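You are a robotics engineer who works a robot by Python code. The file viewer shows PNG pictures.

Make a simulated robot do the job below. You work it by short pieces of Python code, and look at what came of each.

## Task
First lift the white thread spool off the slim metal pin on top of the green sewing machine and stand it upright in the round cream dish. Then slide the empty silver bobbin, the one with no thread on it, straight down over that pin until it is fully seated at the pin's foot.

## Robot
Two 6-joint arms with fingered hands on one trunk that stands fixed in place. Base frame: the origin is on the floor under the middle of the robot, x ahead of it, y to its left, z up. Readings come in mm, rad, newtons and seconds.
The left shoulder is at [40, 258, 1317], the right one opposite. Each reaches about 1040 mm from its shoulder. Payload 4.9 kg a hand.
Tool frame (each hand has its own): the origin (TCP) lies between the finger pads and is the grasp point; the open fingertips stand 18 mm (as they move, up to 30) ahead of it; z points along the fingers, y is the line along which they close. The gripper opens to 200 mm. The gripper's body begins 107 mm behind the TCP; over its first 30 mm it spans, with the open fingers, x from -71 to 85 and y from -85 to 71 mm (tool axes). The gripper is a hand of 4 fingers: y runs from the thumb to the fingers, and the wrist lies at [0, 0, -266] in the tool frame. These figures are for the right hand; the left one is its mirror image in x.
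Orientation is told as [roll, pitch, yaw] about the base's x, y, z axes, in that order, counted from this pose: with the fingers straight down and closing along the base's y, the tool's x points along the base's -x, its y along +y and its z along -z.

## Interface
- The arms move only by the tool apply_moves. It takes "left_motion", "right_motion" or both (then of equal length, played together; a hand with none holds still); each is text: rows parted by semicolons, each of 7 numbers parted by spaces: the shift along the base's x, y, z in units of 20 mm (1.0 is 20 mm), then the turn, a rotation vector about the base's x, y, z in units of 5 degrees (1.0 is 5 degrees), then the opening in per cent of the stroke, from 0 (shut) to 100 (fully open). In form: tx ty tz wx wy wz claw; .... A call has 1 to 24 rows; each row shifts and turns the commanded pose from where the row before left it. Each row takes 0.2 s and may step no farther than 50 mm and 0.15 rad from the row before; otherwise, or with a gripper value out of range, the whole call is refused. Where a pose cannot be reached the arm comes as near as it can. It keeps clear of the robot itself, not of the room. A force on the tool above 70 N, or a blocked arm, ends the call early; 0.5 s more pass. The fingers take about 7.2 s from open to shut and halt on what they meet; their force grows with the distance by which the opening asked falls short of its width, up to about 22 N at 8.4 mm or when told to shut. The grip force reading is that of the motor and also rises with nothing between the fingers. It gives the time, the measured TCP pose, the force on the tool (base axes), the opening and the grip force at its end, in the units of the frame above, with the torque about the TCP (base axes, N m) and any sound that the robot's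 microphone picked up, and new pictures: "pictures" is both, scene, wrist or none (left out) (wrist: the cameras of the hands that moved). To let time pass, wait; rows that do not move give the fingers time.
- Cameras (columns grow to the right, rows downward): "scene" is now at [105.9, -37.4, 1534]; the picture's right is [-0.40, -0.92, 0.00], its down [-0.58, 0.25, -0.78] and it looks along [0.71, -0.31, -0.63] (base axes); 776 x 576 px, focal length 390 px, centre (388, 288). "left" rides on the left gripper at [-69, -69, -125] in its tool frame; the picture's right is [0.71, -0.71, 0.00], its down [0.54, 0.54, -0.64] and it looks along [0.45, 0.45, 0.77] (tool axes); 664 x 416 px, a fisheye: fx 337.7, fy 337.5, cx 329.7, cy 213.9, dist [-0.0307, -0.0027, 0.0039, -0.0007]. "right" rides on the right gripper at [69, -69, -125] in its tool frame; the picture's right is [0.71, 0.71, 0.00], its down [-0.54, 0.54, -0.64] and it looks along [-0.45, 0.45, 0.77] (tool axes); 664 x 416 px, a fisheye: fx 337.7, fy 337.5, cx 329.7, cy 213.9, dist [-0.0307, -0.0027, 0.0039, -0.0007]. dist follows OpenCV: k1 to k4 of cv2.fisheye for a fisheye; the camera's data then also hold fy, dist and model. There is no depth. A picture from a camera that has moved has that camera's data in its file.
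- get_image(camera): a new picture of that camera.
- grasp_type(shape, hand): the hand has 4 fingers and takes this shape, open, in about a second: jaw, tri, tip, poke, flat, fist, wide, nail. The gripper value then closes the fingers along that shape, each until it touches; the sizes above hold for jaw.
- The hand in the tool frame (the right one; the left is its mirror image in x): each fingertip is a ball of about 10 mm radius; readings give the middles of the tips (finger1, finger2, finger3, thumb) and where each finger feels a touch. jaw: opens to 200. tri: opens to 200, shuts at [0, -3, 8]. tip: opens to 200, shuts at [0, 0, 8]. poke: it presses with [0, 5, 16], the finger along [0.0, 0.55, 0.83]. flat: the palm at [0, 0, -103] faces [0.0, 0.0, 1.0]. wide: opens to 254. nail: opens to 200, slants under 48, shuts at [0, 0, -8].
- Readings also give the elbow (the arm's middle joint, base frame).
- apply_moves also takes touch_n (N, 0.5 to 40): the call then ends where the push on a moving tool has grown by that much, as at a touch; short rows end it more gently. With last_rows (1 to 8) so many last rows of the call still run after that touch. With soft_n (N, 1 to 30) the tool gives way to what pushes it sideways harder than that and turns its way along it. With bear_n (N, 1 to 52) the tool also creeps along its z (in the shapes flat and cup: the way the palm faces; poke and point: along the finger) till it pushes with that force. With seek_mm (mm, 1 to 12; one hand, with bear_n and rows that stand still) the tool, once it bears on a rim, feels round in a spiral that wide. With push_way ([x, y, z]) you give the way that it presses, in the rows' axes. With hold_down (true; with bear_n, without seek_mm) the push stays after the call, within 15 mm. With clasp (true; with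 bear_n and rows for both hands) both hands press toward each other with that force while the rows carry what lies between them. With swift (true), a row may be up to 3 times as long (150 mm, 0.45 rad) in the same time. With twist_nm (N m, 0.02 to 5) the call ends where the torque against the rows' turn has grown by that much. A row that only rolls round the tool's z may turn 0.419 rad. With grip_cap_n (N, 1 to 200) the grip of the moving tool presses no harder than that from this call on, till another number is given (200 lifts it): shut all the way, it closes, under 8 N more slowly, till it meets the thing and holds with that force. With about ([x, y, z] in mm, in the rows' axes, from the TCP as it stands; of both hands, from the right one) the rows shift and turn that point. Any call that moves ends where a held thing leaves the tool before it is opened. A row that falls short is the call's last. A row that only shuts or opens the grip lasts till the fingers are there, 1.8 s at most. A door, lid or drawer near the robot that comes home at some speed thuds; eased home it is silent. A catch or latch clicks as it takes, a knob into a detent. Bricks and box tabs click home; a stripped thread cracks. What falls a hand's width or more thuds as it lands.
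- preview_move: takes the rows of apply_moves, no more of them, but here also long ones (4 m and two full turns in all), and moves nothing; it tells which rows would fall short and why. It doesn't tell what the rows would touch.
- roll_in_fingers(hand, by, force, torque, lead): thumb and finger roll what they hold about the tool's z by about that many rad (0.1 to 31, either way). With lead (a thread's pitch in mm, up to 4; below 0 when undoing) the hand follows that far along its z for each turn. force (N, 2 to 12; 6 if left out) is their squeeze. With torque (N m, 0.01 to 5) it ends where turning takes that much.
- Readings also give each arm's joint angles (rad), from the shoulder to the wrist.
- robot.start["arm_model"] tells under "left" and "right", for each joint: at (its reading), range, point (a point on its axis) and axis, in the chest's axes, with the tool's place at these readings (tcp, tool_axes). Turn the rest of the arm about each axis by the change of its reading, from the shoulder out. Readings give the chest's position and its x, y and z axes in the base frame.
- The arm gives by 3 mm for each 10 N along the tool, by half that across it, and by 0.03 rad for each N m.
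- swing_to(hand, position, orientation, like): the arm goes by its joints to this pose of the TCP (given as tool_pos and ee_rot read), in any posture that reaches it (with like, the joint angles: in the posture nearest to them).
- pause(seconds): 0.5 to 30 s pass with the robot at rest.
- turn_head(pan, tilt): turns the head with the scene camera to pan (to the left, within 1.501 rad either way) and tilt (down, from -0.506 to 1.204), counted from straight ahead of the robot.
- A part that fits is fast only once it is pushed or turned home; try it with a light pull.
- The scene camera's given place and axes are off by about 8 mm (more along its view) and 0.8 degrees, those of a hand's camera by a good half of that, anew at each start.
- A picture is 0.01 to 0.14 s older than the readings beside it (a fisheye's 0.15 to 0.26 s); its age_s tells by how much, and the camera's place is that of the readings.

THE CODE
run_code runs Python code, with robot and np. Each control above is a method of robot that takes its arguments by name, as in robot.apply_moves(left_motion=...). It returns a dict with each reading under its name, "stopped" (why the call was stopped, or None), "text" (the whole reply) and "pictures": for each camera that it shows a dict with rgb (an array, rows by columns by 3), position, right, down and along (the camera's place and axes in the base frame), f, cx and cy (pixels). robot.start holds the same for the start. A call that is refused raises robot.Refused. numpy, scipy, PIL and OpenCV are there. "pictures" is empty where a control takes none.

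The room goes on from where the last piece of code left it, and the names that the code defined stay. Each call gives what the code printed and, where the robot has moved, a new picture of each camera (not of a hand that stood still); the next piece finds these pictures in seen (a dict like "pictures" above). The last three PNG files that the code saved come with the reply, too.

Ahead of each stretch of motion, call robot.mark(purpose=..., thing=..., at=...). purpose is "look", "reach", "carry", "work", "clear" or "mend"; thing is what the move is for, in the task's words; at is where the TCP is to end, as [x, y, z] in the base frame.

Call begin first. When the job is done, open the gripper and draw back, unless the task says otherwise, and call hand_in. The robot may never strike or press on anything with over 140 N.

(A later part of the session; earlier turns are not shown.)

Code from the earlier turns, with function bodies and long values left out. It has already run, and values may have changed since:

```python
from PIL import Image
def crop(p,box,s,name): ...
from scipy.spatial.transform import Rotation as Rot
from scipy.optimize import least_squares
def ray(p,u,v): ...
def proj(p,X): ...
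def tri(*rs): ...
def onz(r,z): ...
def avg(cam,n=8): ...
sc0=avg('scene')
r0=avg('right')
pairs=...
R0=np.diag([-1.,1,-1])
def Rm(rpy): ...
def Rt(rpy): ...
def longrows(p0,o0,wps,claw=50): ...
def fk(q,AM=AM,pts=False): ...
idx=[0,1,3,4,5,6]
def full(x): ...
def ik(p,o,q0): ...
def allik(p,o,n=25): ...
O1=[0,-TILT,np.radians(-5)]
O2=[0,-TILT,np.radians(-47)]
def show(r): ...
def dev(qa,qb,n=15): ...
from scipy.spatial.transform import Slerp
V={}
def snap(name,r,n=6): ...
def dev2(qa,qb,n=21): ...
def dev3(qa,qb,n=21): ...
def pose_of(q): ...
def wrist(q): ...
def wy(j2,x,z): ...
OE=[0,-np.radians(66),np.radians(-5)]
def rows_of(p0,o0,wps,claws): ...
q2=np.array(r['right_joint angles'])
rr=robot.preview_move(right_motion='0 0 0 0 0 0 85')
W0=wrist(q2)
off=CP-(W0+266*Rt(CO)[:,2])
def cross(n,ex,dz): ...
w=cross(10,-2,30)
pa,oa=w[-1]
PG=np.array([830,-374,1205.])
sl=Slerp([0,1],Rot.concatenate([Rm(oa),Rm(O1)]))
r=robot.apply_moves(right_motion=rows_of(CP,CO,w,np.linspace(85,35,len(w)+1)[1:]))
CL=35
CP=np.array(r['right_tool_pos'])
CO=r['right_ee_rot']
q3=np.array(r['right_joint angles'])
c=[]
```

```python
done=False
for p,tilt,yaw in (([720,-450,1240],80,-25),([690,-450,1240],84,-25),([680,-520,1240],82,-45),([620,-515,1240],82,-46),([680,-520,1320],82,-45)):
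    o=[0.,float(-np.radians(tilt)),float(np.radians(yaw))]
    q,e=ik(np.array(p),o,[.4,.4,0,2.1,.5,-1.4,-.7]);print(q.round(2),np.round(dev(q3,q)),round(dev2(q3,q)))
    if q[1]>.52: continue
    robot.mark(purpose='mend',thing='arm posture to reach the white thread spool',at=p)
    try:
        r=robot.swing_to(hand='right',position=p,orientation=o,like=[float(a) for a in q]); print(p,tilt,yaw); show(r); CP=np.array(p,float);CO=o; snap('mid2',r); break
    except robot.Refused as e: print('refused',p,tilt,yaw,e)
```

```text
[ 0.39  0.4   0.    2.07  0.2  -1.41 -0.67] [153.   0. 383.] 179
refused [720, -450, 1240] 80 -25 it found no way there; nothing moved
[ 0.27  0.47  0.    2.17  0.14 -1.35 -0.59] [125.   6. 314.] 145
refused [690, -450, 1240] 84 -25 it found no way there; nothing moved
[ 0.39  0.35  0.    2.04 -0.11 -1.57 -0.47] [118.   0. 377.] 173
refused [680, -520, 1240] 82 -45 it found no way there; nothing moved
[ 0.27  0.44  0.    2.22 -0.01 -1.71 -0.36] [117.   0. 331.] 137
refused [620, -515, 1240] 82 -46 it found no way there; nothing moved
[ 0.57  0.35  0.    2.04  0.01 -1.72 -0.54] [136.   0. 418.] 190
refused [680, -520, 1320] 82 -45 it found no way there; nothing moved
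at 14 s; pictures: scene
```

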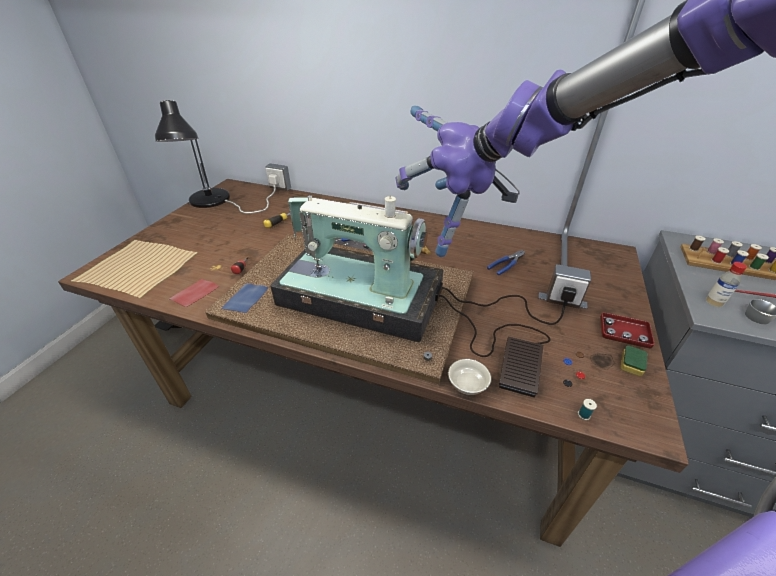

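```python
def jac(q):
    X,T=fk(q);J=np.zeros((6,6))
    for k,i in enumerate(idx):
        qq=q.copy();qq[i]+=1e-5;X2,T2=fk(qq)
        J[:,k]=np.r_[(X2-X)/1000,Rot.from_matrix(T2@T.T).as_rotvec()]/1e-5
    return X,T,J
def rollo(o,a): return (Rot.from_rotvec(Rt(o)[:,2]*a)*Rm(o)).as_euler('xyz')
OB=[0,-np.radians(70),np.radians(-5)]
def bpose(x,z,inside,a,o=OB):
    W,_=wy(np.pi/2,x,z);o=rollo(o,a);return W+[0,inside,0]+266*Rt(o)[:,2],o
def sim(q,p0,w,lam,sub,bias=0,wr=.3):
    q=q.copy();out=[];pp,po=p0
    for p,o in w+[w[-1]]*2:
        sl=Slerp([0,1],Rot.concatenate([Rm(po),Rm(o)]))
        for s in np.linspace(0,1,sub+1)[1:]:
            X,T,J=jac(q);J[3:]*=wr
            e=np.r_[(pp+(p-pp)*s-X)/1000,wr*Rot.from_matrix(sl(s).as_matrix()@R0@T.T).as_rotvec()]
            Ji=J.T@np.linalg.inv(J@J.T+lam**2*np.eye(6))
            q[idx]+=Ji@e+(np.eye(6)-Ji@J)@(bias/sub*np.array([0,1,0,0,0,0])*(2.17-q[1]))
        out.append(round(q[1],2));pp,po=p,o
    return out
for err in (-1,0,1.5):
    p0=bpose(395,1335,.5+err,-.45);qb,e=ik(*p0,[0,1.7,0,2.3,.5,-1.1,-.2]);qb[1]=max(qb[1],1.65)
    w=[bpose(395+1*k,1335-5*k,i+err,-.45+.14*k) for k,i in zip(range(1,8),(0,0,0.3,1.5,4,8,14))]
    print(err,p0[0].round(),qb.round(2))
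    for lam,sub,bias in ((.05,10,0),(.02,10,0),(.005,10,0),(.02,10,.1)): print('   ',lam,sub,bias,[float(a) for a in sim(qb,p0,w,lam,sub,bias)])
```

```text
-1 [ 644. -416. 1244.] [ 0.05  1.65  0.    2.29  0.81 -1.03 -0.54]
    0.05 10 0 [1.54, 1.49, 1.44, 1.41, 1.37, 1.32, 1.23, 1.22, 1.22]
    0.02 10 0 [1.54, 1.51, 1.49, 1.46, 1.4, 1.31, 1.22, 1.22, 1.22]
    0.005 10 0 [1.56, 1.56, 1.55, 1.49, 1.4, 1.31, 1.22, 1.22, 1.22]
    0.02 10 0.1 [1.56, 1.54, 1.52, 1.49, 1.42, 1.32, 1.22, 1.22, 1.22]
0 [ 644. -415. 1244.] [ 0.02  1.66  0.    2.29  0.77 -0.98 -0.46]
    0.05 10 0 [1.59, 1.53, 1.47, 1.42, 1.36, 1.3, 1.22, 1.21, 1.2]
    0.02 10 0 [1.6, 1.53, 1.48, 1.43, 1.37, 1.29, 1.21, 1.2, 1.2]
    0.005 10 0 [1.62, 1.6, 1.61, 1.69, 1.77, 1.85, 1.93, 1.94, 1.94]
    0.02 10 0.1 [1.62, 1.58, 1.54, 1.48, 1.38, 1.3, 1.21, 1.21, 1.21]
1.5 [ 644. -413. 1244.] [-0.    1.72  0.    2.29  0.75 -0.95 -0.39]
    0.05 10 0 [1.66, 1.6, 1.54, 1.46, 1.38, 1.28, 1.19, 1.18, 1.18]
    0.02 10 0 [1.68, 1.65, 1.64, 1.65, 1.75, 1.85, 1.94, 1.96, 1.96]
    0.005 10 0 [1.7, 1.7, 1.71, 1.74, 1.8, 1.87, 1.95, 1.96, 1.96]
    0.02 10 0.1 [1.69, 1.67, 1.67, 1.7, 1.77, 1.85, 1.94, 1.96, 1.96]
at 14 s; pictures: none, as the robot has not moved
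```

```python
off=np.array([-2.0,-1.5,.2])
for ins in (0.5,1.5,2.5,4):
    p,o=bpose(395,1335,ins,-.45);p=p+off
    robot.mark(purpose='mend',thing='arm posture to reach the white thread spool',at=[float(a) for a in p.round()])
    try:
        r=robot.swing_to(hand='right',position=[float(a) for a in p],orientation=[float(a) for a in o],like=[0.1,1.4,0,2.29,.8,-1.1,-.7]); print(ins,p,o); show(r); CP=np.array(p,float);CO=o; break
    except robot.Refused as e: print('refused',ins,p,e)
```

```text
0.5 [ 642.00707057 -416.04414455 1244.22264188] [-0.8740277  -1.00870711  0.86743127]
{'stopped': None, 'clock': 17.7, 'tool_pos': [643.2, -415.1, 1244.9], 'ee_rot': [-0.877, -1.008, 0.866], 'contact_force': [-0.3, 0.4, 0.5], 'torque': [0.01, 0.02, -0.02], 'width': 71.3, 'grasp_force': 0.0, 'shape': 'tip', 'fingertips': [[143.6, 0.0, -11.8], [0.2, 44.7, 8.2], [-142.6, -0.1, -10.7], [0.2, -45.1, 8.5]], 'joint angles': [0.009, 1.681, 0.0, 2.29, 0.761, -0.974, -0.429], 'elbow': [72.6, -628.2, 1359.3]}
at 18 s; pictures: scene, right
```

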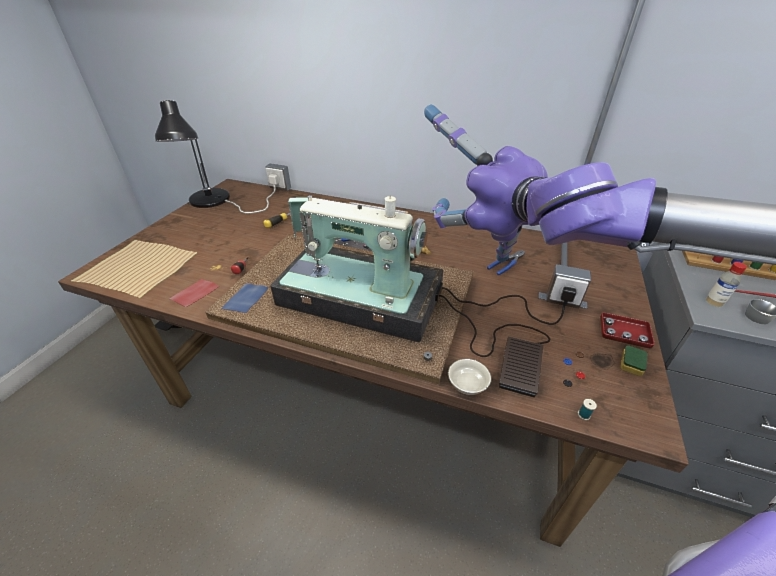

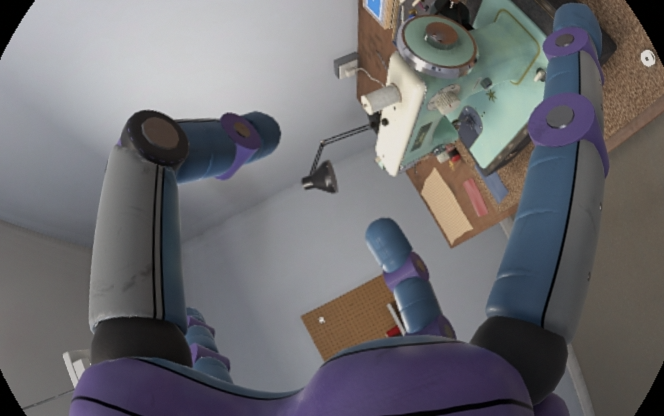

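```python
snap('mid2',r)
def inside_of(p,o):
    W=np.array(p)-off-266*Rt(o)[:,2];return W[1]-wy(np.pi/2,W[0],W[2])[0][1]
sl=Slerp([0,1],Rot.concatenate([Rm([0,-np.radians(82),np.radians(-8)]),Rm(OE)]))
print('planner limit',inside_of([644.8,-420.2,1261.2],sl((4.6/14)**2).as_euler('xyz')),'meas then',inside_of([646.1,-420.1,1261.0],[-0.005,-1.399,-0.127]),'now',inside_of(r['right_tool_pos'],r['right_ee_rot']),inside_of(CP,CO))
def cw(e): 
    w=[bpose(395,1335-6*k,i+e,-.45+.145*k) for k,i in zip(range(1,8),(0,0,0,.8,3,8,16))]
    return [(p+off,o) for p,o in w]
for e in (2,1,.5,0,-.5,-1,-2,-3,-4):
    print(e,robot.preview_move(right_motion=longrows(CP,CO,cw(e)+[([835,-374,1200],O1)],35))['text'].split('\n')[0])
```

```text
planner limit -1.2704196984582836 meas then -0.05649003923832652 now 4.248421547763201 0.4999999999997158
2 right hand would fall short: row 8 (row 8: joint 2 at its end (1 is at the shoulder); short by 130.0 mm and 0.628 rad; another posture of the arm reaches the last pose)
1 every row is in reach
0.5 every row is in reach
0 every row is in reach
-0.5 every row is in reach
-1 every row is in reach
-2 every row is in reach
-3 right hand would fall short: row 2, 3 (row 2: the arm can't take that pose from this posture; short by 3.0 mm and 0.07 rad; another posture of the arm reaches the last pose)
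-4 right hand would fall short: row 1, 2, 3, 4 (row 1: the arm can't take that pose from this posture; short by 4.0 mm and 0.052 rad; another posture of the arm reaches the last pose)
at 18 s; pictures: scene
```

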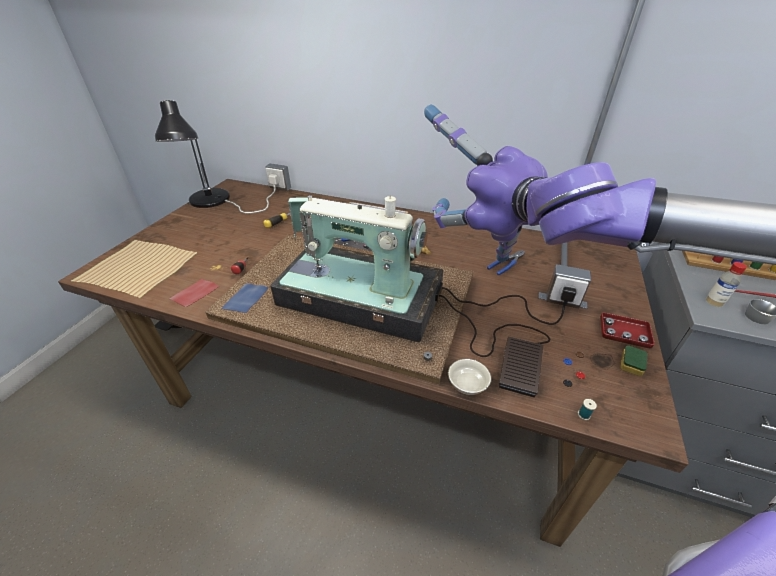

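```python
w=cw(-.7)
robot.mark(purpose='mend',thing='arm posture to reach the white thread spool',at=[float(a) for a in w[-1][0].round()])
r=robot.apply_moves(right_motion=rows_of(CP,CO,w,[35]*len(w)));show(r)
CP,CO=w[-1];print(CP,CO)
```

```text
{'stopped': None, 'clock': 19.8, 'tool_pos': [643.1, -401.7, 1202.2], 'ee_rot': [0.975, -0.916, -1.167], 'contact_force': [0.1, 0.7, 0.3], 'torque': [-0.01, -0.04, 0.01], 'width': 71.3, 'grasp_force': 0.0, 'shape': 'tip', 'fingertips': [[143.6, 0.0, -11.8], [0.2, 44.7, 8.2], [-142.6, -0.1, -10.7], [0.2, -45.1, 8.5]], 'joint angles': [0.086, 1.15, 0.0, 2.3, 0.754, -1.22, 0.225], 'elbow': [88.8, -599.1, 1169.3], "right joints allow a turn about the tool's z of": [2.793, -3.142]}
[ 642.00707057 -401.64595133 1202.22264188] [ 0.97376339 -0.91679137 -1.16330301]
at 20 s; pictures: scene, right
```

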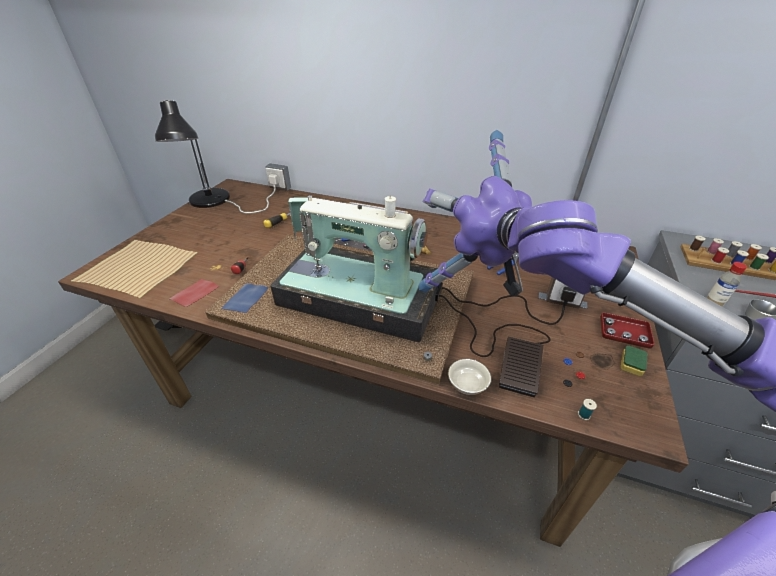

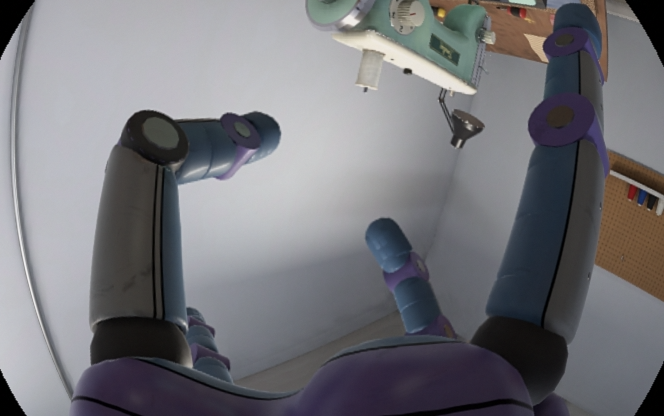

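```python
snap('mid3',r)
from scipy.interpolate import PchipInterpolator
def path(wps,n,ease=True):
    P=[np.array(CP,float)]+[np.array(p,float) for p,o in wps];Rs=[Rm(CO)]+[Rm(o) for p,o in wps]
    d=[0]
    for i in range(1,len(P)): d.append(d[-1]+max(1e-3,np.linalg.norm(P[i]-P[i-1]),300*(Rs[i]*Rs[i-1].inv()).magnitude()))
    d=np.array(d)/d[-1];f=PchipInterpolator(d,np.array(P));sl=Slerp(d,Rot.concatenate(Rs))
    s=np.linspace(0,1,n+1)[1:]
    if ease: s=.35*s+.65*(1-np.cos(np.pi*s))/2
    return [(f(min(a,1)),sl(min(a,1)).as_euler('xyz')) for a in s]
def check(w,step=2):
    q=np.array(r['right_joint angles'])
    for i,(p,o) in enumerate(w):
        q,e=ik(p,o,q)
        if i%step==0 or i==len(w)-1: print(p.round(),q.round(2),round(e,1),'near',(p+Rt(o)@[146,0,-12]).round(),'far',(p+Rt(o)@[-146,0,-12]).round())
def go(wps,n,claw=None,ease=True,claws=None,**kw):
    global CP,CO,CL,r
    w=path(wps,n,ease);c=CL if claw is None else claw
    rows=rows_of(CP,CO,w,np.linspace(CL,c,n+1)[1:] if claws is None else claws)
    t=robot.preview_move(right_motion=rows)['text']
    if not t.startswith('every'): raise Exception(t)
    r=robot.apply_moves(right_motion=rows,**kw);show(r)
    CP,CO=w[-1];CL=c
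    if r['stopped'] or any('out of reach' in k for k in r):
        CP=np.array(r['right_tool_pos']);print('!! ended early')
    return r
CL=35
w=path([([830,-374,1205],O1)],16);check(w)
robot.mark(purpose='reach',thing='white thread spool',at=[875,-378,1112])
go([([830,-374,1205],O1)],16,claw=32)
snap('pre2',r);
```

```text
[ 647. -401. 1202.] [ 0.11  1.13  0.    2.29  0.81 -1.25  0.17] 0.0 near [ 597. -320. 1091.] far [ 675. -480. 1323.]
[ 665. -398. 1203.] [ 0.26  0.91  0.    2.22  0.94 -1.44 -0.06] 0.0 near [ 604. -323. 1093.] far [ 704. -472. 1323.]
[ 690. -395. 1203.] [ 0.43  0.7   0.    2.1   1.06 -1.7  -0.24] 0.0 near [ 614. -328. 1097.] far [ 745. -460. 1322.]
[ 720. -390. 1203.] [ 0.61  0.52  0.    1.94  1.12 -1.96 -0.36] 0.0 near [ 627. -335. 1105.] far [ 794. -445. 1317.]
[ 752. -385. 1204.] [ 0.78  0.38  0.    1.74  1.14 -2.17 -0.45] 0.0 near [ 643. -343. 1116.] far [ 845. -428. 1309.]
[ 782. -381. 1204.] [ 0.93  0.29  0.    1.52  1.11 -2.3  -0.54] 0.0 near [ 660. -350. 1129.] far [ 890. -411. 1299.]
[ 807. -377. 1205.] [ 1.07  0.23  0.    1.31  1.05 -2.34 -0.63] 0.0 near [ 677. -357. 1142.] far [ 926. -398. 1288.]
[ 825. -375. 1205.] [ 1.17  0.19  0.    1.13  0.98 -2.33 -0.71] 0.0 near [ 689. -361. 1151.] far [ 950. -388. 1280.]
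[ 830. -374. 1205.] [ 1.2   0.18  0.    1.07  0.95 -2.32 -0.73] 0.0 near [ 693. -362. 1154.] far [ 957. -385. 1278.]
{'stopped': None, 'clock': 23.5, 'tool_pos': [830.5, -371.4, 1206.9], 'ee_rot': [-0.006, -0.437, -0.088], 'contact_force': [0.0, -0.3, 1.0], 'torque': [0.05, 0.0, -0.04], 'width': 64.3, 'grasp_force': 0.0, 'shape': 'tip', 'fingertips': [[146.0, 0.0, -13.2], [0.0, 41.8, 7.6], [-147.1, -0.3, -13.5], [0.1, -42.7, 7.6]], 'joint angles': [1.204, 0.173, 0.0, 1.063, 0.937, -2.316, -0.738], 'elbow': [394.2, -322.2, 1213.4], "right joints allow a turn about the tool's z of": [3.665, -2.269]}
at 24 s; pictures: scene, right
```

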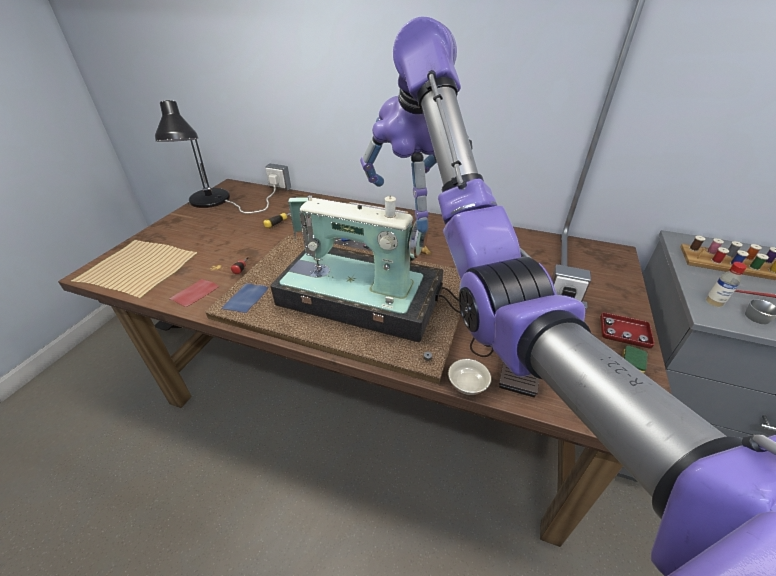

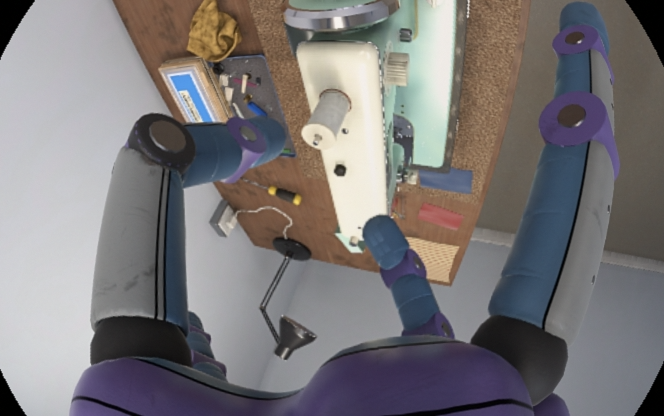

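```python
from PIL import ImageDraw
for k,p in V.items():
    T=Rt(p['rot']);print(k,(T.T@(p['position']-p['tp'])).round(1),(T.T@p['along']).round(4),(T.T@p['right']).round(4))
def sheet(items,name,half=28,s=8,cols=3,marks=None):
    W=2*half*s;rows=(len(items)+cols-1)//cols
    im=Image.new('RGB',(W*min(cols,len(items)),W*rows));d=ImageDraw.Draw(im);org={}
    for i,(k,p,c) in enumerate(items):
        x0,y0=int(round(c[0]))-half,int(round(c[1]))-half
        t=Image.fromarray(np.clip(p['rgb'],0,255).astype(np.uint8)).crop((x0,y0,x0+2*half,y0+2*half)).resize((W,W),Image.BICUBIC)
        ox,oy=(i%cols)*W,(i//cols)*W;im.paste(t,(ox,oy));d.text((ox+4,oy+4),k,fill=(255,0,0));org[k]=(x0,y0,ox,oy,s)
        if marks:
            for u,v in marks(k,p):
                X,Y=ox+(u-x0)*s,oy+(v-y0)*s
                if ox<X<ox+W and oy<Y<oy+W: d.ellipse((X-1.5,Y-1.5,X+1.5,Y+1.5),fill=(255,0,0))
    im.save(name);return org
def px(org,k,X,Y):
    x0,y0,ox,oy,s=org[k];return (x0+(X-ox)/s,y0+(Y-oy)/s)
orgA=sheet([(k,V[k],proj(V[k],[885,-368,1098])) for k in ('level','mid','mid2','mid3')],'a.png',half=34,s=8,cols=2)
orgB=sheet([(k,V[k],proj(V[k],[886,-367,1098])) for k in ('pre','pre2')],'b.png',half=50,s=7,cols=2)
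```

```text
start [  67.1  -68.7 -125.9] [-0.4539  0.4552  0.766 ] [7.083e-01 7.059e-01 3.000e-04]
level [  70.5  -67.8 -124.5] [-0.4546  0.45    0.7686] [0.7057 0.7085 0.0026]
mid [  69.5  -67.4 -125. ] [-0.4561  0.452   0.7666] [0.7063 0.7079 0.0029]
pre [  68.4  -69.5 -124.9] [-0.4553  0.4537  0.7662] [7.061e-01 7.081e-01 2.000e-04]
mid2 [  70.1  -69.2 -125.1] [-0.4541  0.4554  0.7658] [ 7.076e-01  7.066e-01 -5.000e-04]
mid3 [  69.6  -69.  -124.8] [-0.4535  0.454   0.767 ] [0.7083 0.7059 0.001 ]
pre2 [  70.   -70.3 -122.8] [-0.4536  0.4555  0.766 ] [ 0.7071  0.7071 -0.0019]
at 24 s; pictures: a.png, b.png
```

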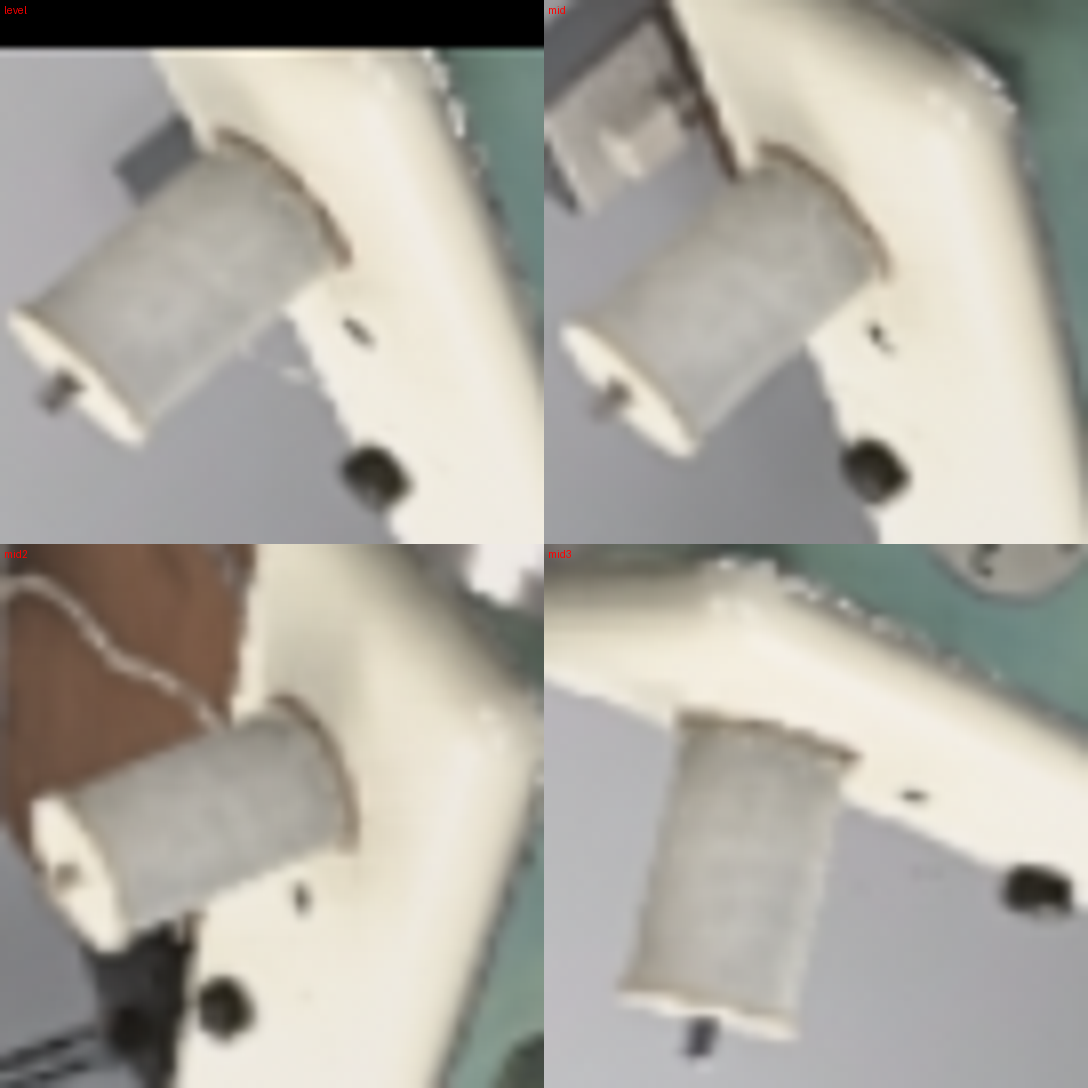

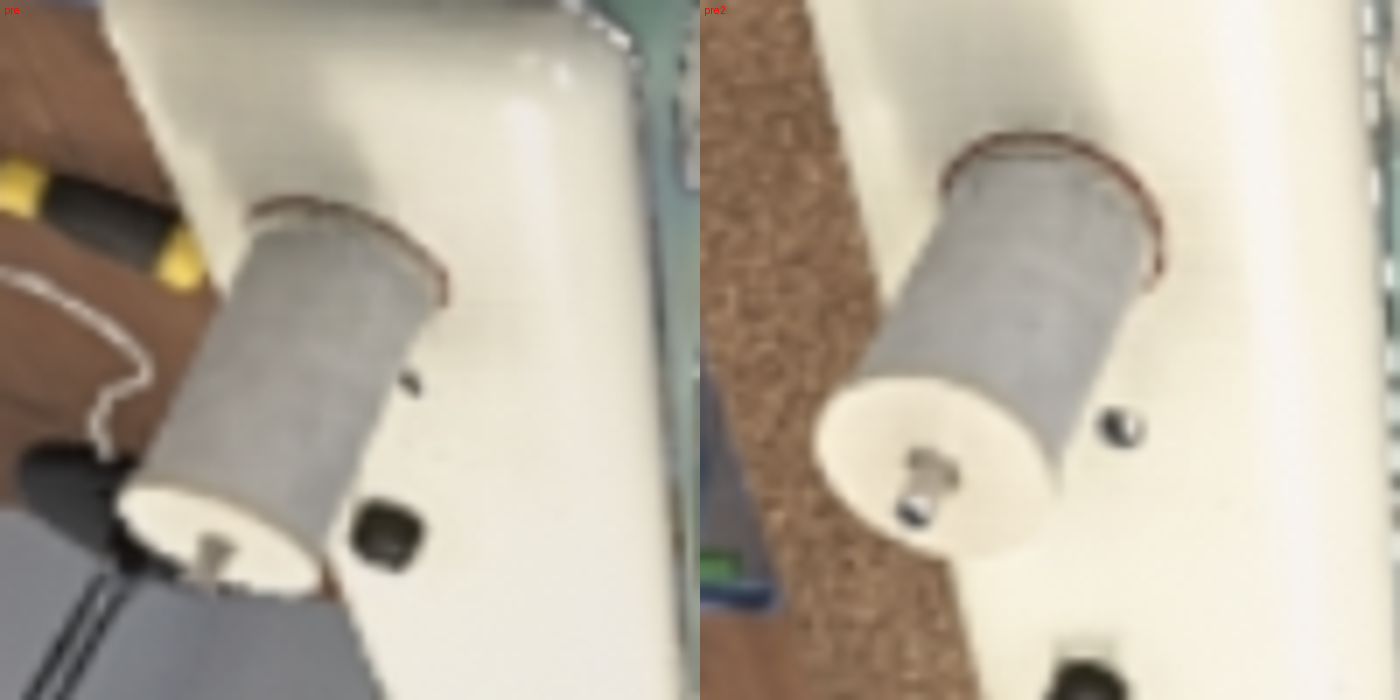

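```python
CAMT=np.array([69,-69,-125.]);al=np.array([-.4545,.4545,.766]);ri=np.array([1,1,0])/2**.5;RC=np.c_[ri,np.cross(al,ri),al]
def camR(p):
    M=np.c_[p['right'],p['down'],p['along']];u,_,vt=np.linalg.svd(M);return u@vt
def toolfromcam(p):
    T=camR(p)@RC.T;return p['position']-T@CAMT,T
for k,p in V.items(): print(k,toolfromcam(p)[0].round(1),p['tp'])
OBS=[]
def add(view,**kw):
    for n,uv in kw.items(): OBS.append((view,n,np.array(uv,float)))
A=lambda k,X,Y:px(orgA,k,X,Y);B=lambda k,X,Y:px(orgB,k,X,Y)
add('level',pintip=A('level',50,402),spooltop=A('level',74,379),dot=A('level',358,331),blackknob=A('level',376,476))
add('mid',pintip=A('mid',604,410),spooltop=A('mid',626,391),dot=A('mid',879,338),blackknob=A('mid',874,471))
add('mid2',pintip=A('mid2',52,884),spooltop=A('mid2',77,874),dot=A('mid2',302,899),blackknob=A('mid2',226,1007),bobbin=(648,58.5))
add('mid3',pintip=A('mid3',697,1052),spooltop=A('mid3',705,1018),dot=A('mid3',914,796),blackknob=A('mid3',1038,890))
add('pre',pintip=B('pre',202,575),spooltop=B('pre',220,541),dot=B('pre',408,384),blackknob=B('pre',387,535))
add('pre2',pintip=B('pre2',914,509),spooltop=B('pre2',934,469),dot=B('pre2',1122,427),blackknob=B('pre2',1089,700))
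for k,(a,b) in pairs.items():
    if k in('spoolbot',): continue
    add('scene',**{k:a});add('start',**{k:b})
def corr(p,c):
    R=camR(p);q={k:v for k,v in p.items() if k!='scene'};q['position']=p['position']+R@c[:3];R=R@Rot.from_rotvec(c[3:6]).as_matrix()
    q['right'],q['down'],q['along']=R.T;return q
TIPOBS=[]
def bundle(verbose=True,ps=.5,pr=.0015):
    global CH_,CS_,PTS,VC
    names=sorted({n for v,n,u in OBS});views=sorted({v for v,n,u in OBS if v!='scene'})
    get=lambda v: sc0 if v=='scene' else V[v]
    X0=[tri(*[ray(get(v),*u) for v,m,u in OBS if m==n])[0] for n in names]
    def unpack(x):
        ch,cs=x[:6],x[6:12];vc={v:x[12+6*i:18+6*i] for i,v in enumerate(views)};P=dict(zip(names,x[12+6*len(views):].reshape(-1,3)));return ch,cs,vc,P
    def f(x):
        ch,cs,vc,P=unpack(x);C={v:corr(V[v],ch+vc[v]) for v in views};C['scene']=corr(sc0,cs)
        e=[(proj(C[v],P[n])-u)/.4 for v,n,u in OBS]
        ct=corr(TC,ch)
        e+=[np.atleast_1d(g(ct,C,P)) for g in TIPOBS]
        e+=[ch/[3,3,3,.006,.006,.006],cs/[5,5,8,.01,.01,.01]]+[vc[v]/[ps,ps,ps,pr,pr,pr] for v in views]
        return np.concatenate(e)
    s=least_squares(f,np.r_[np.zeros(12+6*len(views)),np.ravel(X0)],x_scale='jac',loss='soft_l1',f_scale=2)
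    CH_,CS_,VC,PTS=unpack(s.x);sd=np.sqrt(np.diag(np.linalg.inv(s.jac.T@s.jac)));a,b,_,sp=unpack(sd)
    if verbose:
        print('hand',CH_.round(4),a.round(4));print('scene',CS_.round(4),b.round(4));print('rms px',.4*np.sqrt(np.mean(s.fun[:2*len(OBS)]**2)))
        for n in names: print(n,PTS[n].round(1),sp[n].round(1))
        for i,(v,n,u) in enumerate(OBS):
            if np.abs(s.fun[2*i:2*i+2]).max()>2: print('  big',v,n,(.4*s.fun[2*i:2*i+2]).round(1))
    return s
TC={k:v for k,v in r0.items() if k not in('rgb','scene')};TC['position']=CAMT;TC['right'],TC['down'],TC['along']=RC.T
s=bundle()
p=V['pre2']
orgC=sheet([('thumb',p,proj(TC,p['tips'][3])),('f2',p,proj(TC,p['tips'][1])),('f1',p,proj(TC,p['tips'][0]))],'a.png',half=40,s=6,marks=lambda k,p:[proj(corr(TC,CH_),t) for t in p['tips']])
```

```text
start [ 416.7 -474.5 1282.2] [ 414.9 -474.  1281.3]
level [ 640.8 -380.  1248.6] [ 640.1 -380.4 1250.2]
mid [ 646.3 -418.9 1260.7] [ 646.1 -420.1 1261. ]
pre [ 771.5 -403.2 1206.8] [ 770.9 -402.5 1206.5]
mid2 [ 642.6 -415.7 1244. ] [ 643.2 -415.1 1244.9]
mid3 [ 643.2 -401.4 1201.4] [ 643.1 -401.7 1202.2]
pre2 [ 830.3 -372.5 1204.4] [ 830.5 -371.4 1206.9]
hand [ 9.7620e-01 -1.2050e-01 -5.7623e+00 -1.0000e-03  6.6000e-03  2.0000e-03] [1.3116 1.2807 1.5757 0.0026 0.0024 0.0027]
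scene [-3.6011e+00 -4.8941e+00  8.2310e-01  3.7000e-03 -2.2000e-03  3.5000e-03] [3.8202e+00 4.5588e+00 3.3299e+00 4.7000e-03 4.4000e-03 5.4000e-03]
rms px 0.22180616489927596
basecorner [ 711.7 -385.1  869.9] [2.5 1.6 3.6]
basecornerlow [ 718.5 -387.9  794.6] [2.9 1.8 4.3]
black [ 482.4 -673.7  755.3] [2.7 3.1 7.9]
blackknob [ 936.9 -319.3 1090.2] [1.8 1.2 1.4]
blue [ 534.6 -722.5  755.9] [3.2 3.7 8.4]
bobbin [ 666.1 -383.1  799. ] [2.1 1.7 3.9]
dishrim [ 576.8 -448.2  787.8] [2.5 1.8 5. ]
dot [ 896.2 -348.5 1086.5] [1.5 1.1 1.4]
matcorner [ 601.8 -381.2  783.2] [2.5 1.9 4.6]
matcorner2 [ 917.1 -679.2  795.5] [5.6 3.1 6.2]
pintip [ 878.7 -373.8 1133.7] [1.4 1.1 1.2]
red [ 487.7 -719.3  755.9] [2.9 3.7 8.5]
spooltop [ 877.3 -374.1 1129. ] [1.4 1.1 1.2]
at 24 s; pictures: a.png
```

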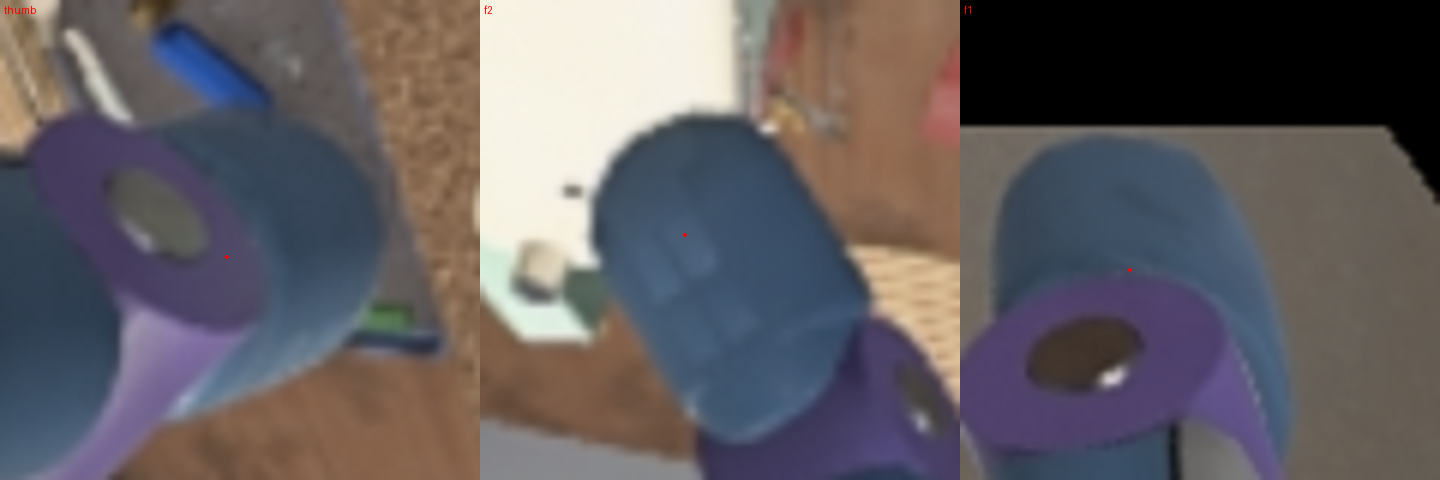

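```python
Z1=Rt(O1)[:,2];Z2=Rt(O2)[:,2]
G=np.array([877.3,-374.1,1114])-8*Z1-[.3,1.3,0]
robot.mark(purpose='reach',thing='white thread spool',at=G.round().tolist())
go([(G,O1)],9,claw=22)
p=snap('sg',r);print(G,toolfromcam(p)[0])
orgD=sheet([('sg',p,proj(corr(p,CH_),[880,-370,1108]))],'a.png',half=80,s=6,marks=lambda k,p:[proj(corr(p,CH_),PTS[n]) for n in('pintip','spooltop','dot','blackknob')]+[proj(corr(TC,CH_),t) for t in p['tips']])
crop(p['scene'],(350,160,430,240),10,'b.png')
```

```text
{'stopped': None, 'clock': 25.9, 'tool_pos': [873.0, -374.6, 1120.0], 'ee_rot': [-0.006, -0.437, -0.086], 'contact_force': [-0.2, 1.5, 0.4], 'torque': [0.02, -0.01, 0.02], 'width': 45.9, 'grasp_force': 0.0, 'shape': 'tip', 'fingertips': [[141.9, -0.1, -9.9], [0.3, 26.5, 5.8], [-143.4, 0.0, -10.7], [-0.2, -30.5, 6.3]], 'joint angles': [1.197, 0.161, 0.0, 0.833, 0.709, -1.948, -0.967], 'elbow': [397.0, -319.3, 1213.3], "right joints allow a turn about the tool's z of": [3.84, -1.92]}
[ 873.63191943 -375.10533113 1121.2504623 ] [ 874.80693752 -374.85173873 1120.29159986]
at 26 s; pictures: scene, right, a.png, b.png
```

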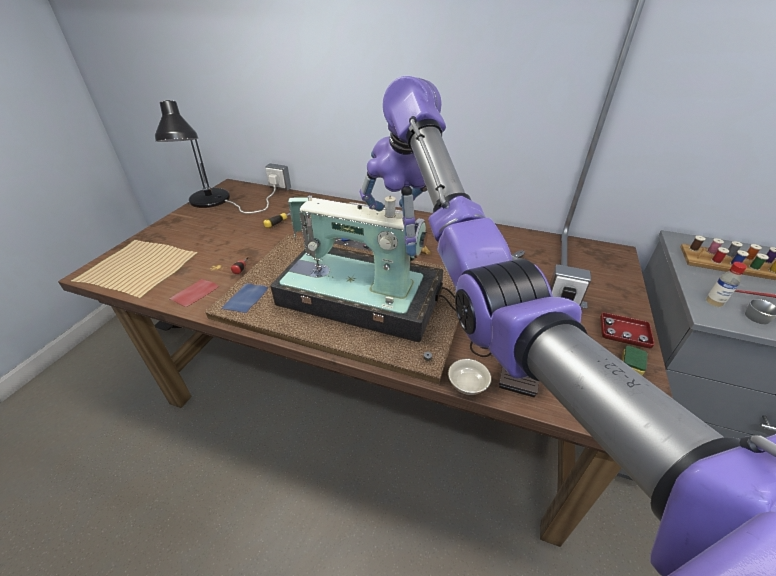

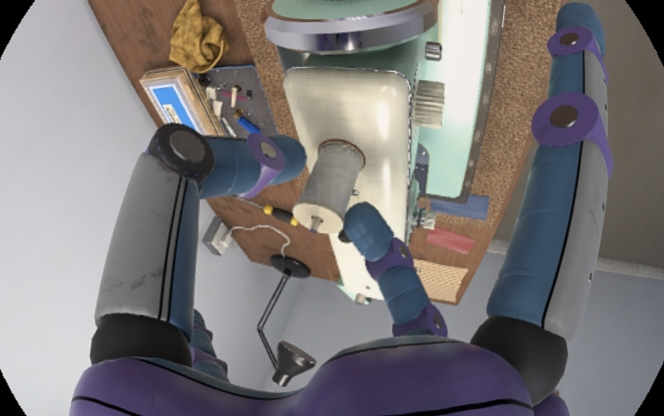

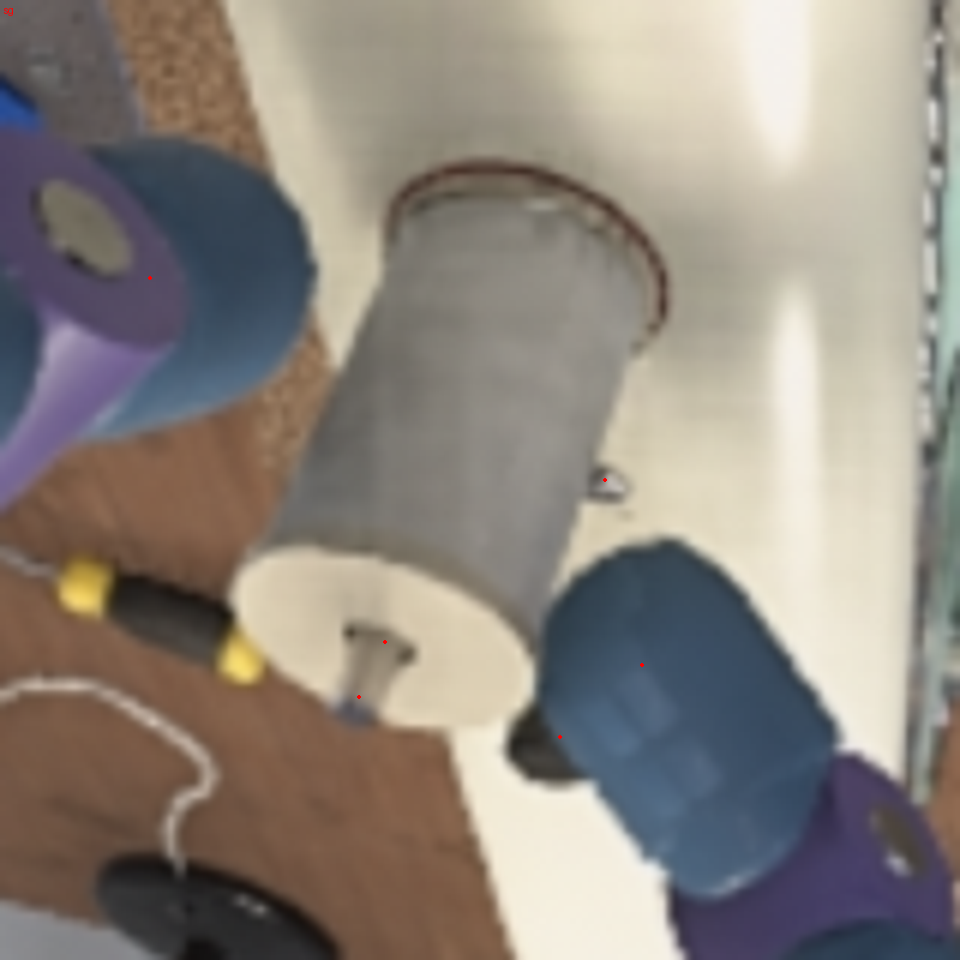

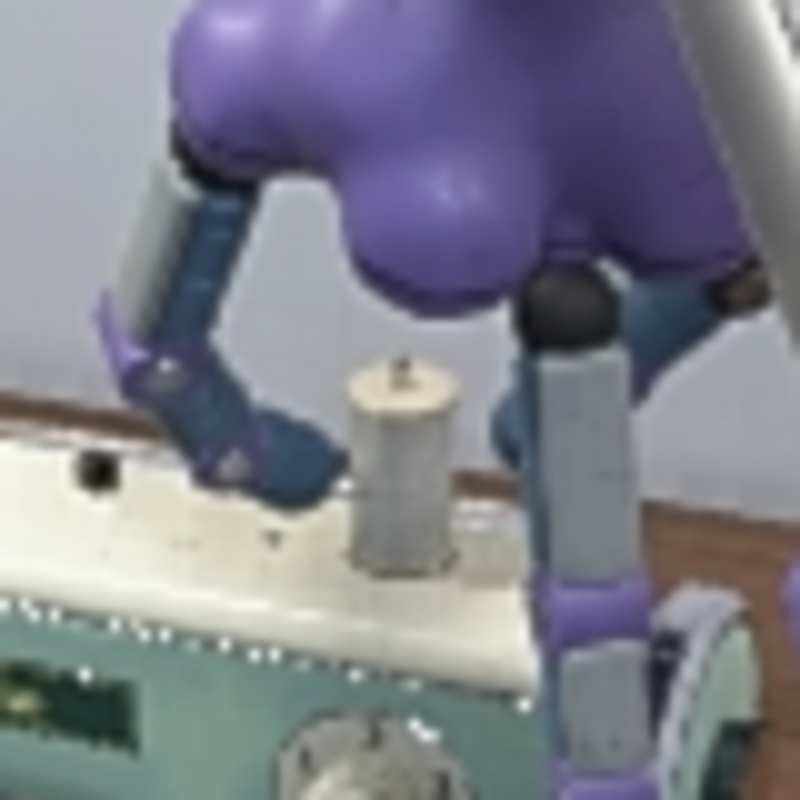

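```python
D=lambda X,Y:px(orgD,'sg',X,Y)
add('sg',pintip=D(355,710),spooltop=D(382,639),dot=D(606,484),blackknob=D(552,740))
robot.mark(purpose='reach',thing='white thread spool',at=G.round().tolist())
go([(CP+[0.5,1.2,0],O1)],6,claw=0,claws=[18,14,10,0,0,0],grip_cap_n=8)
print(r['text'])
p=snap('sg2',r)
orgE=sheet([('sg2',p,proj(corr(p,CH_),[880,-370,1108]))],'a.png',half=80,s=6,marks=lambda k,p:[proj(corr(TC,CH_),t) for t in p['tips']])
crop(p['scene'],(350,160,430,240),10,'b.png')
```

```text
{'stopped': None, 'clock': 28.3, 'tool_pos': [875.1, -373.5, 1120.5], 'ee_rot': [-0.006, -0.437, -0.088], 'contact_force': [0.0, -0.1, 0.7], 'torque': [-0.02, 0.02, 0.02], 'width': 22.4, 'grasp_force': 8.3, 'shape': 'tip', 'fingertips': [[120.2, 0.2, 6.0], [1.1, 19.4, 8.5], [-125.0, 0.4, 2.7], [0.0, -20.0, 7.3]], 'touch': [None, [0.8, 11.0, 8.1], None, [0.2, -12.8, 7.5]], 'joint angles': [1.197, 0.157, 0.0, 0.831, 0.707, -1.948, -0.965], 'elbow': [397.0, -319.3, 1213.3], "right joints allow a turn about the tool's z of": [3.84, -1.92]}
clock: 28.3
left_tool_pos: [328.4, 363.9, 1283.1]
left_ee_rot: [0.0, 0.0, 0.001]
left_contact_force: [0.0, 0.1, -0.9]
left_torque: [0.01, -0.01, 0.03]
left_width: 199.8
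left_grasp_force: 0.1
left_shape: jaw
left_fingertips: [[-109.9, -0.2, 8.1], [1.1, 110.4, 7.6], [110.2, -0.1, 8.4], [0.2, -110.6, 7.9]]
left_joint angles: [0.419, 2.299, 0.0, 2.272, -1.314, 1.796, -1.627]
left_elbow: [-31.9, 538.1, 1558.4]
right_tool_pos: [875.1, -373.5, 1120.5]
right_ee_rot: [-0.006, -0.437, -0.088]
right_contact_force: [0.0, -0.1, 0.7]
right_torque: [-0.02, 0.02, 0.02]
right_width: 22.4
right_grasp_force: 8.3
right_shape: tip
right_fingertips: [[120.2, 0.2, 6.0], [1.1, 19.4, 8.5], [-125.0, 0.4, 2.7], [0.0, -20.0, 7.3]]
right_touch: [-, [0.8, 11.0, 8.1], -, [0.2, -12.8, 7.5]]
right_joint angles: [1.197, 0.157, 0.0, 0.831, 0.707, -1.948, -0.965]
right_elbow: [397.0, -319.3, 1213.3]
right joints allow a turn about the tool's z of: [3.84, -1.92]
chest position: [1.8, 0.7, 1316.5]
chest axes: [[1.0, 0.0, 0.0], [0.0, 1.0, 0.0], [0.0, 0.0, 1.0]]
head pan, tilt: [-0.41, 0.684]
stops so far: 1
at 28 s; pictures: scene, right, a.png, b.png
```

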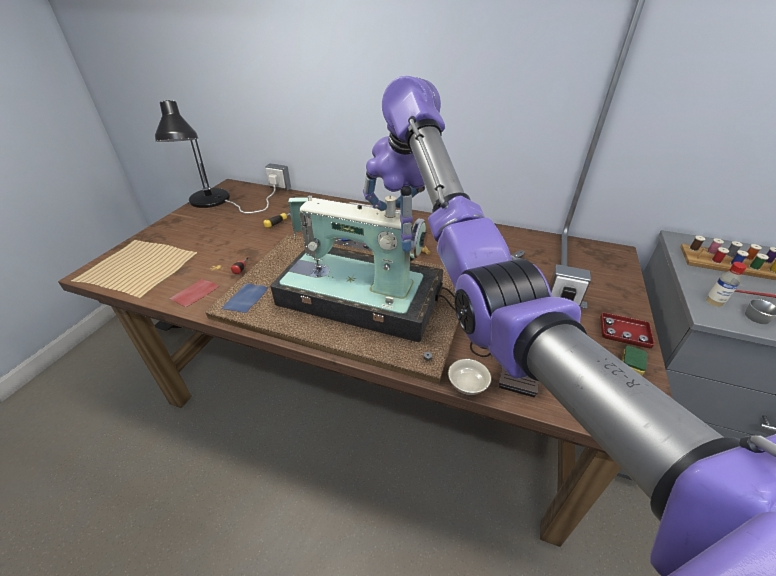

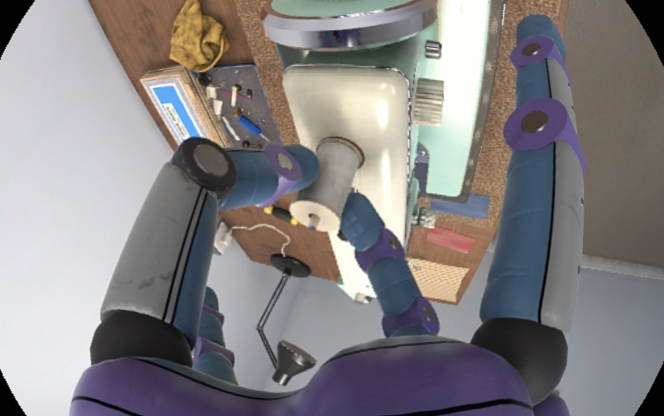

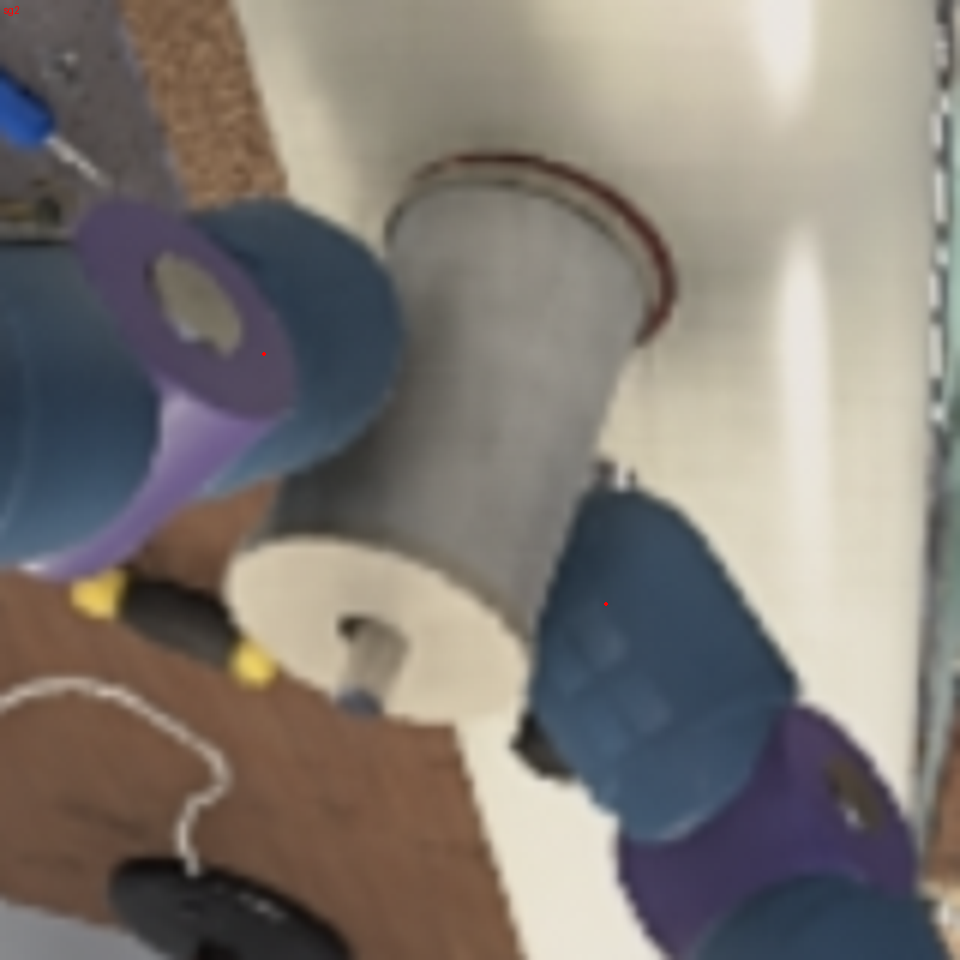

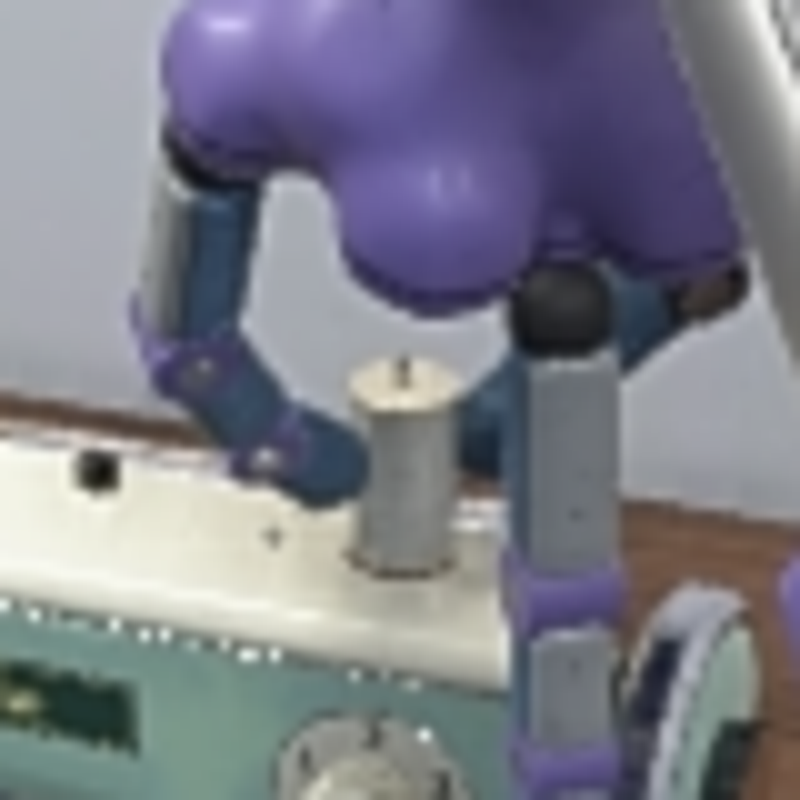

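```python
GS=CP.copy();print(GS)
robot.mark(purpose='carry',thing='white thread spool',at=[574,-446,796])
go([(CP+[0,0,66],O1)],11,claw=0)
p=snap('lift',r)
orgF=sheet([('lift',p,proj(corr(p,CH_),[878,-374,1135]))],'a.png',half=95,s=6,marks=lambda k,p:[proj(corr(p,CH_),PTS[n]) for n in('pintip','dot','blackknob')])
crop(p['scene'],(350,150,430,240),10,'b.png')
```

```text
[ 874.13191943 -373.90533113 1121.2504623 ]
{'stopped': None, 'clock': 30.8, 'tool_pos': [875.4, -373.5, 1189.0], 'ee_rot': [-0.006, -0.437, -0.086], 'contact_force': [-1.2, -0.6, 0.2], 'torque': [0.01, -0.03, 0.02], 'width': 22.3, 'grasp_force': 7.9, 'shape': 'tip', 'fingertips': [[124.5, 0.7, 2.5], [0.3, 18.3, 6.4], [-115.9, -0.3, 6.1], [0.0, -20.0, 7.3]], 'touch': [None, [0.3, 11.4, 7.4], None, [-0.2, -12.5, 7.5]], 'joint angles': [1.325, 0.154, 0.0, 0.764, 0.737, -2.035, -0.927], 'elbow': [407.2, -314.5, 1258.9], "right joints allow a turn about the tool's z of": [3.84, -1.92]}
at 31 s; pictures: scene, right, a.png, b.png
```

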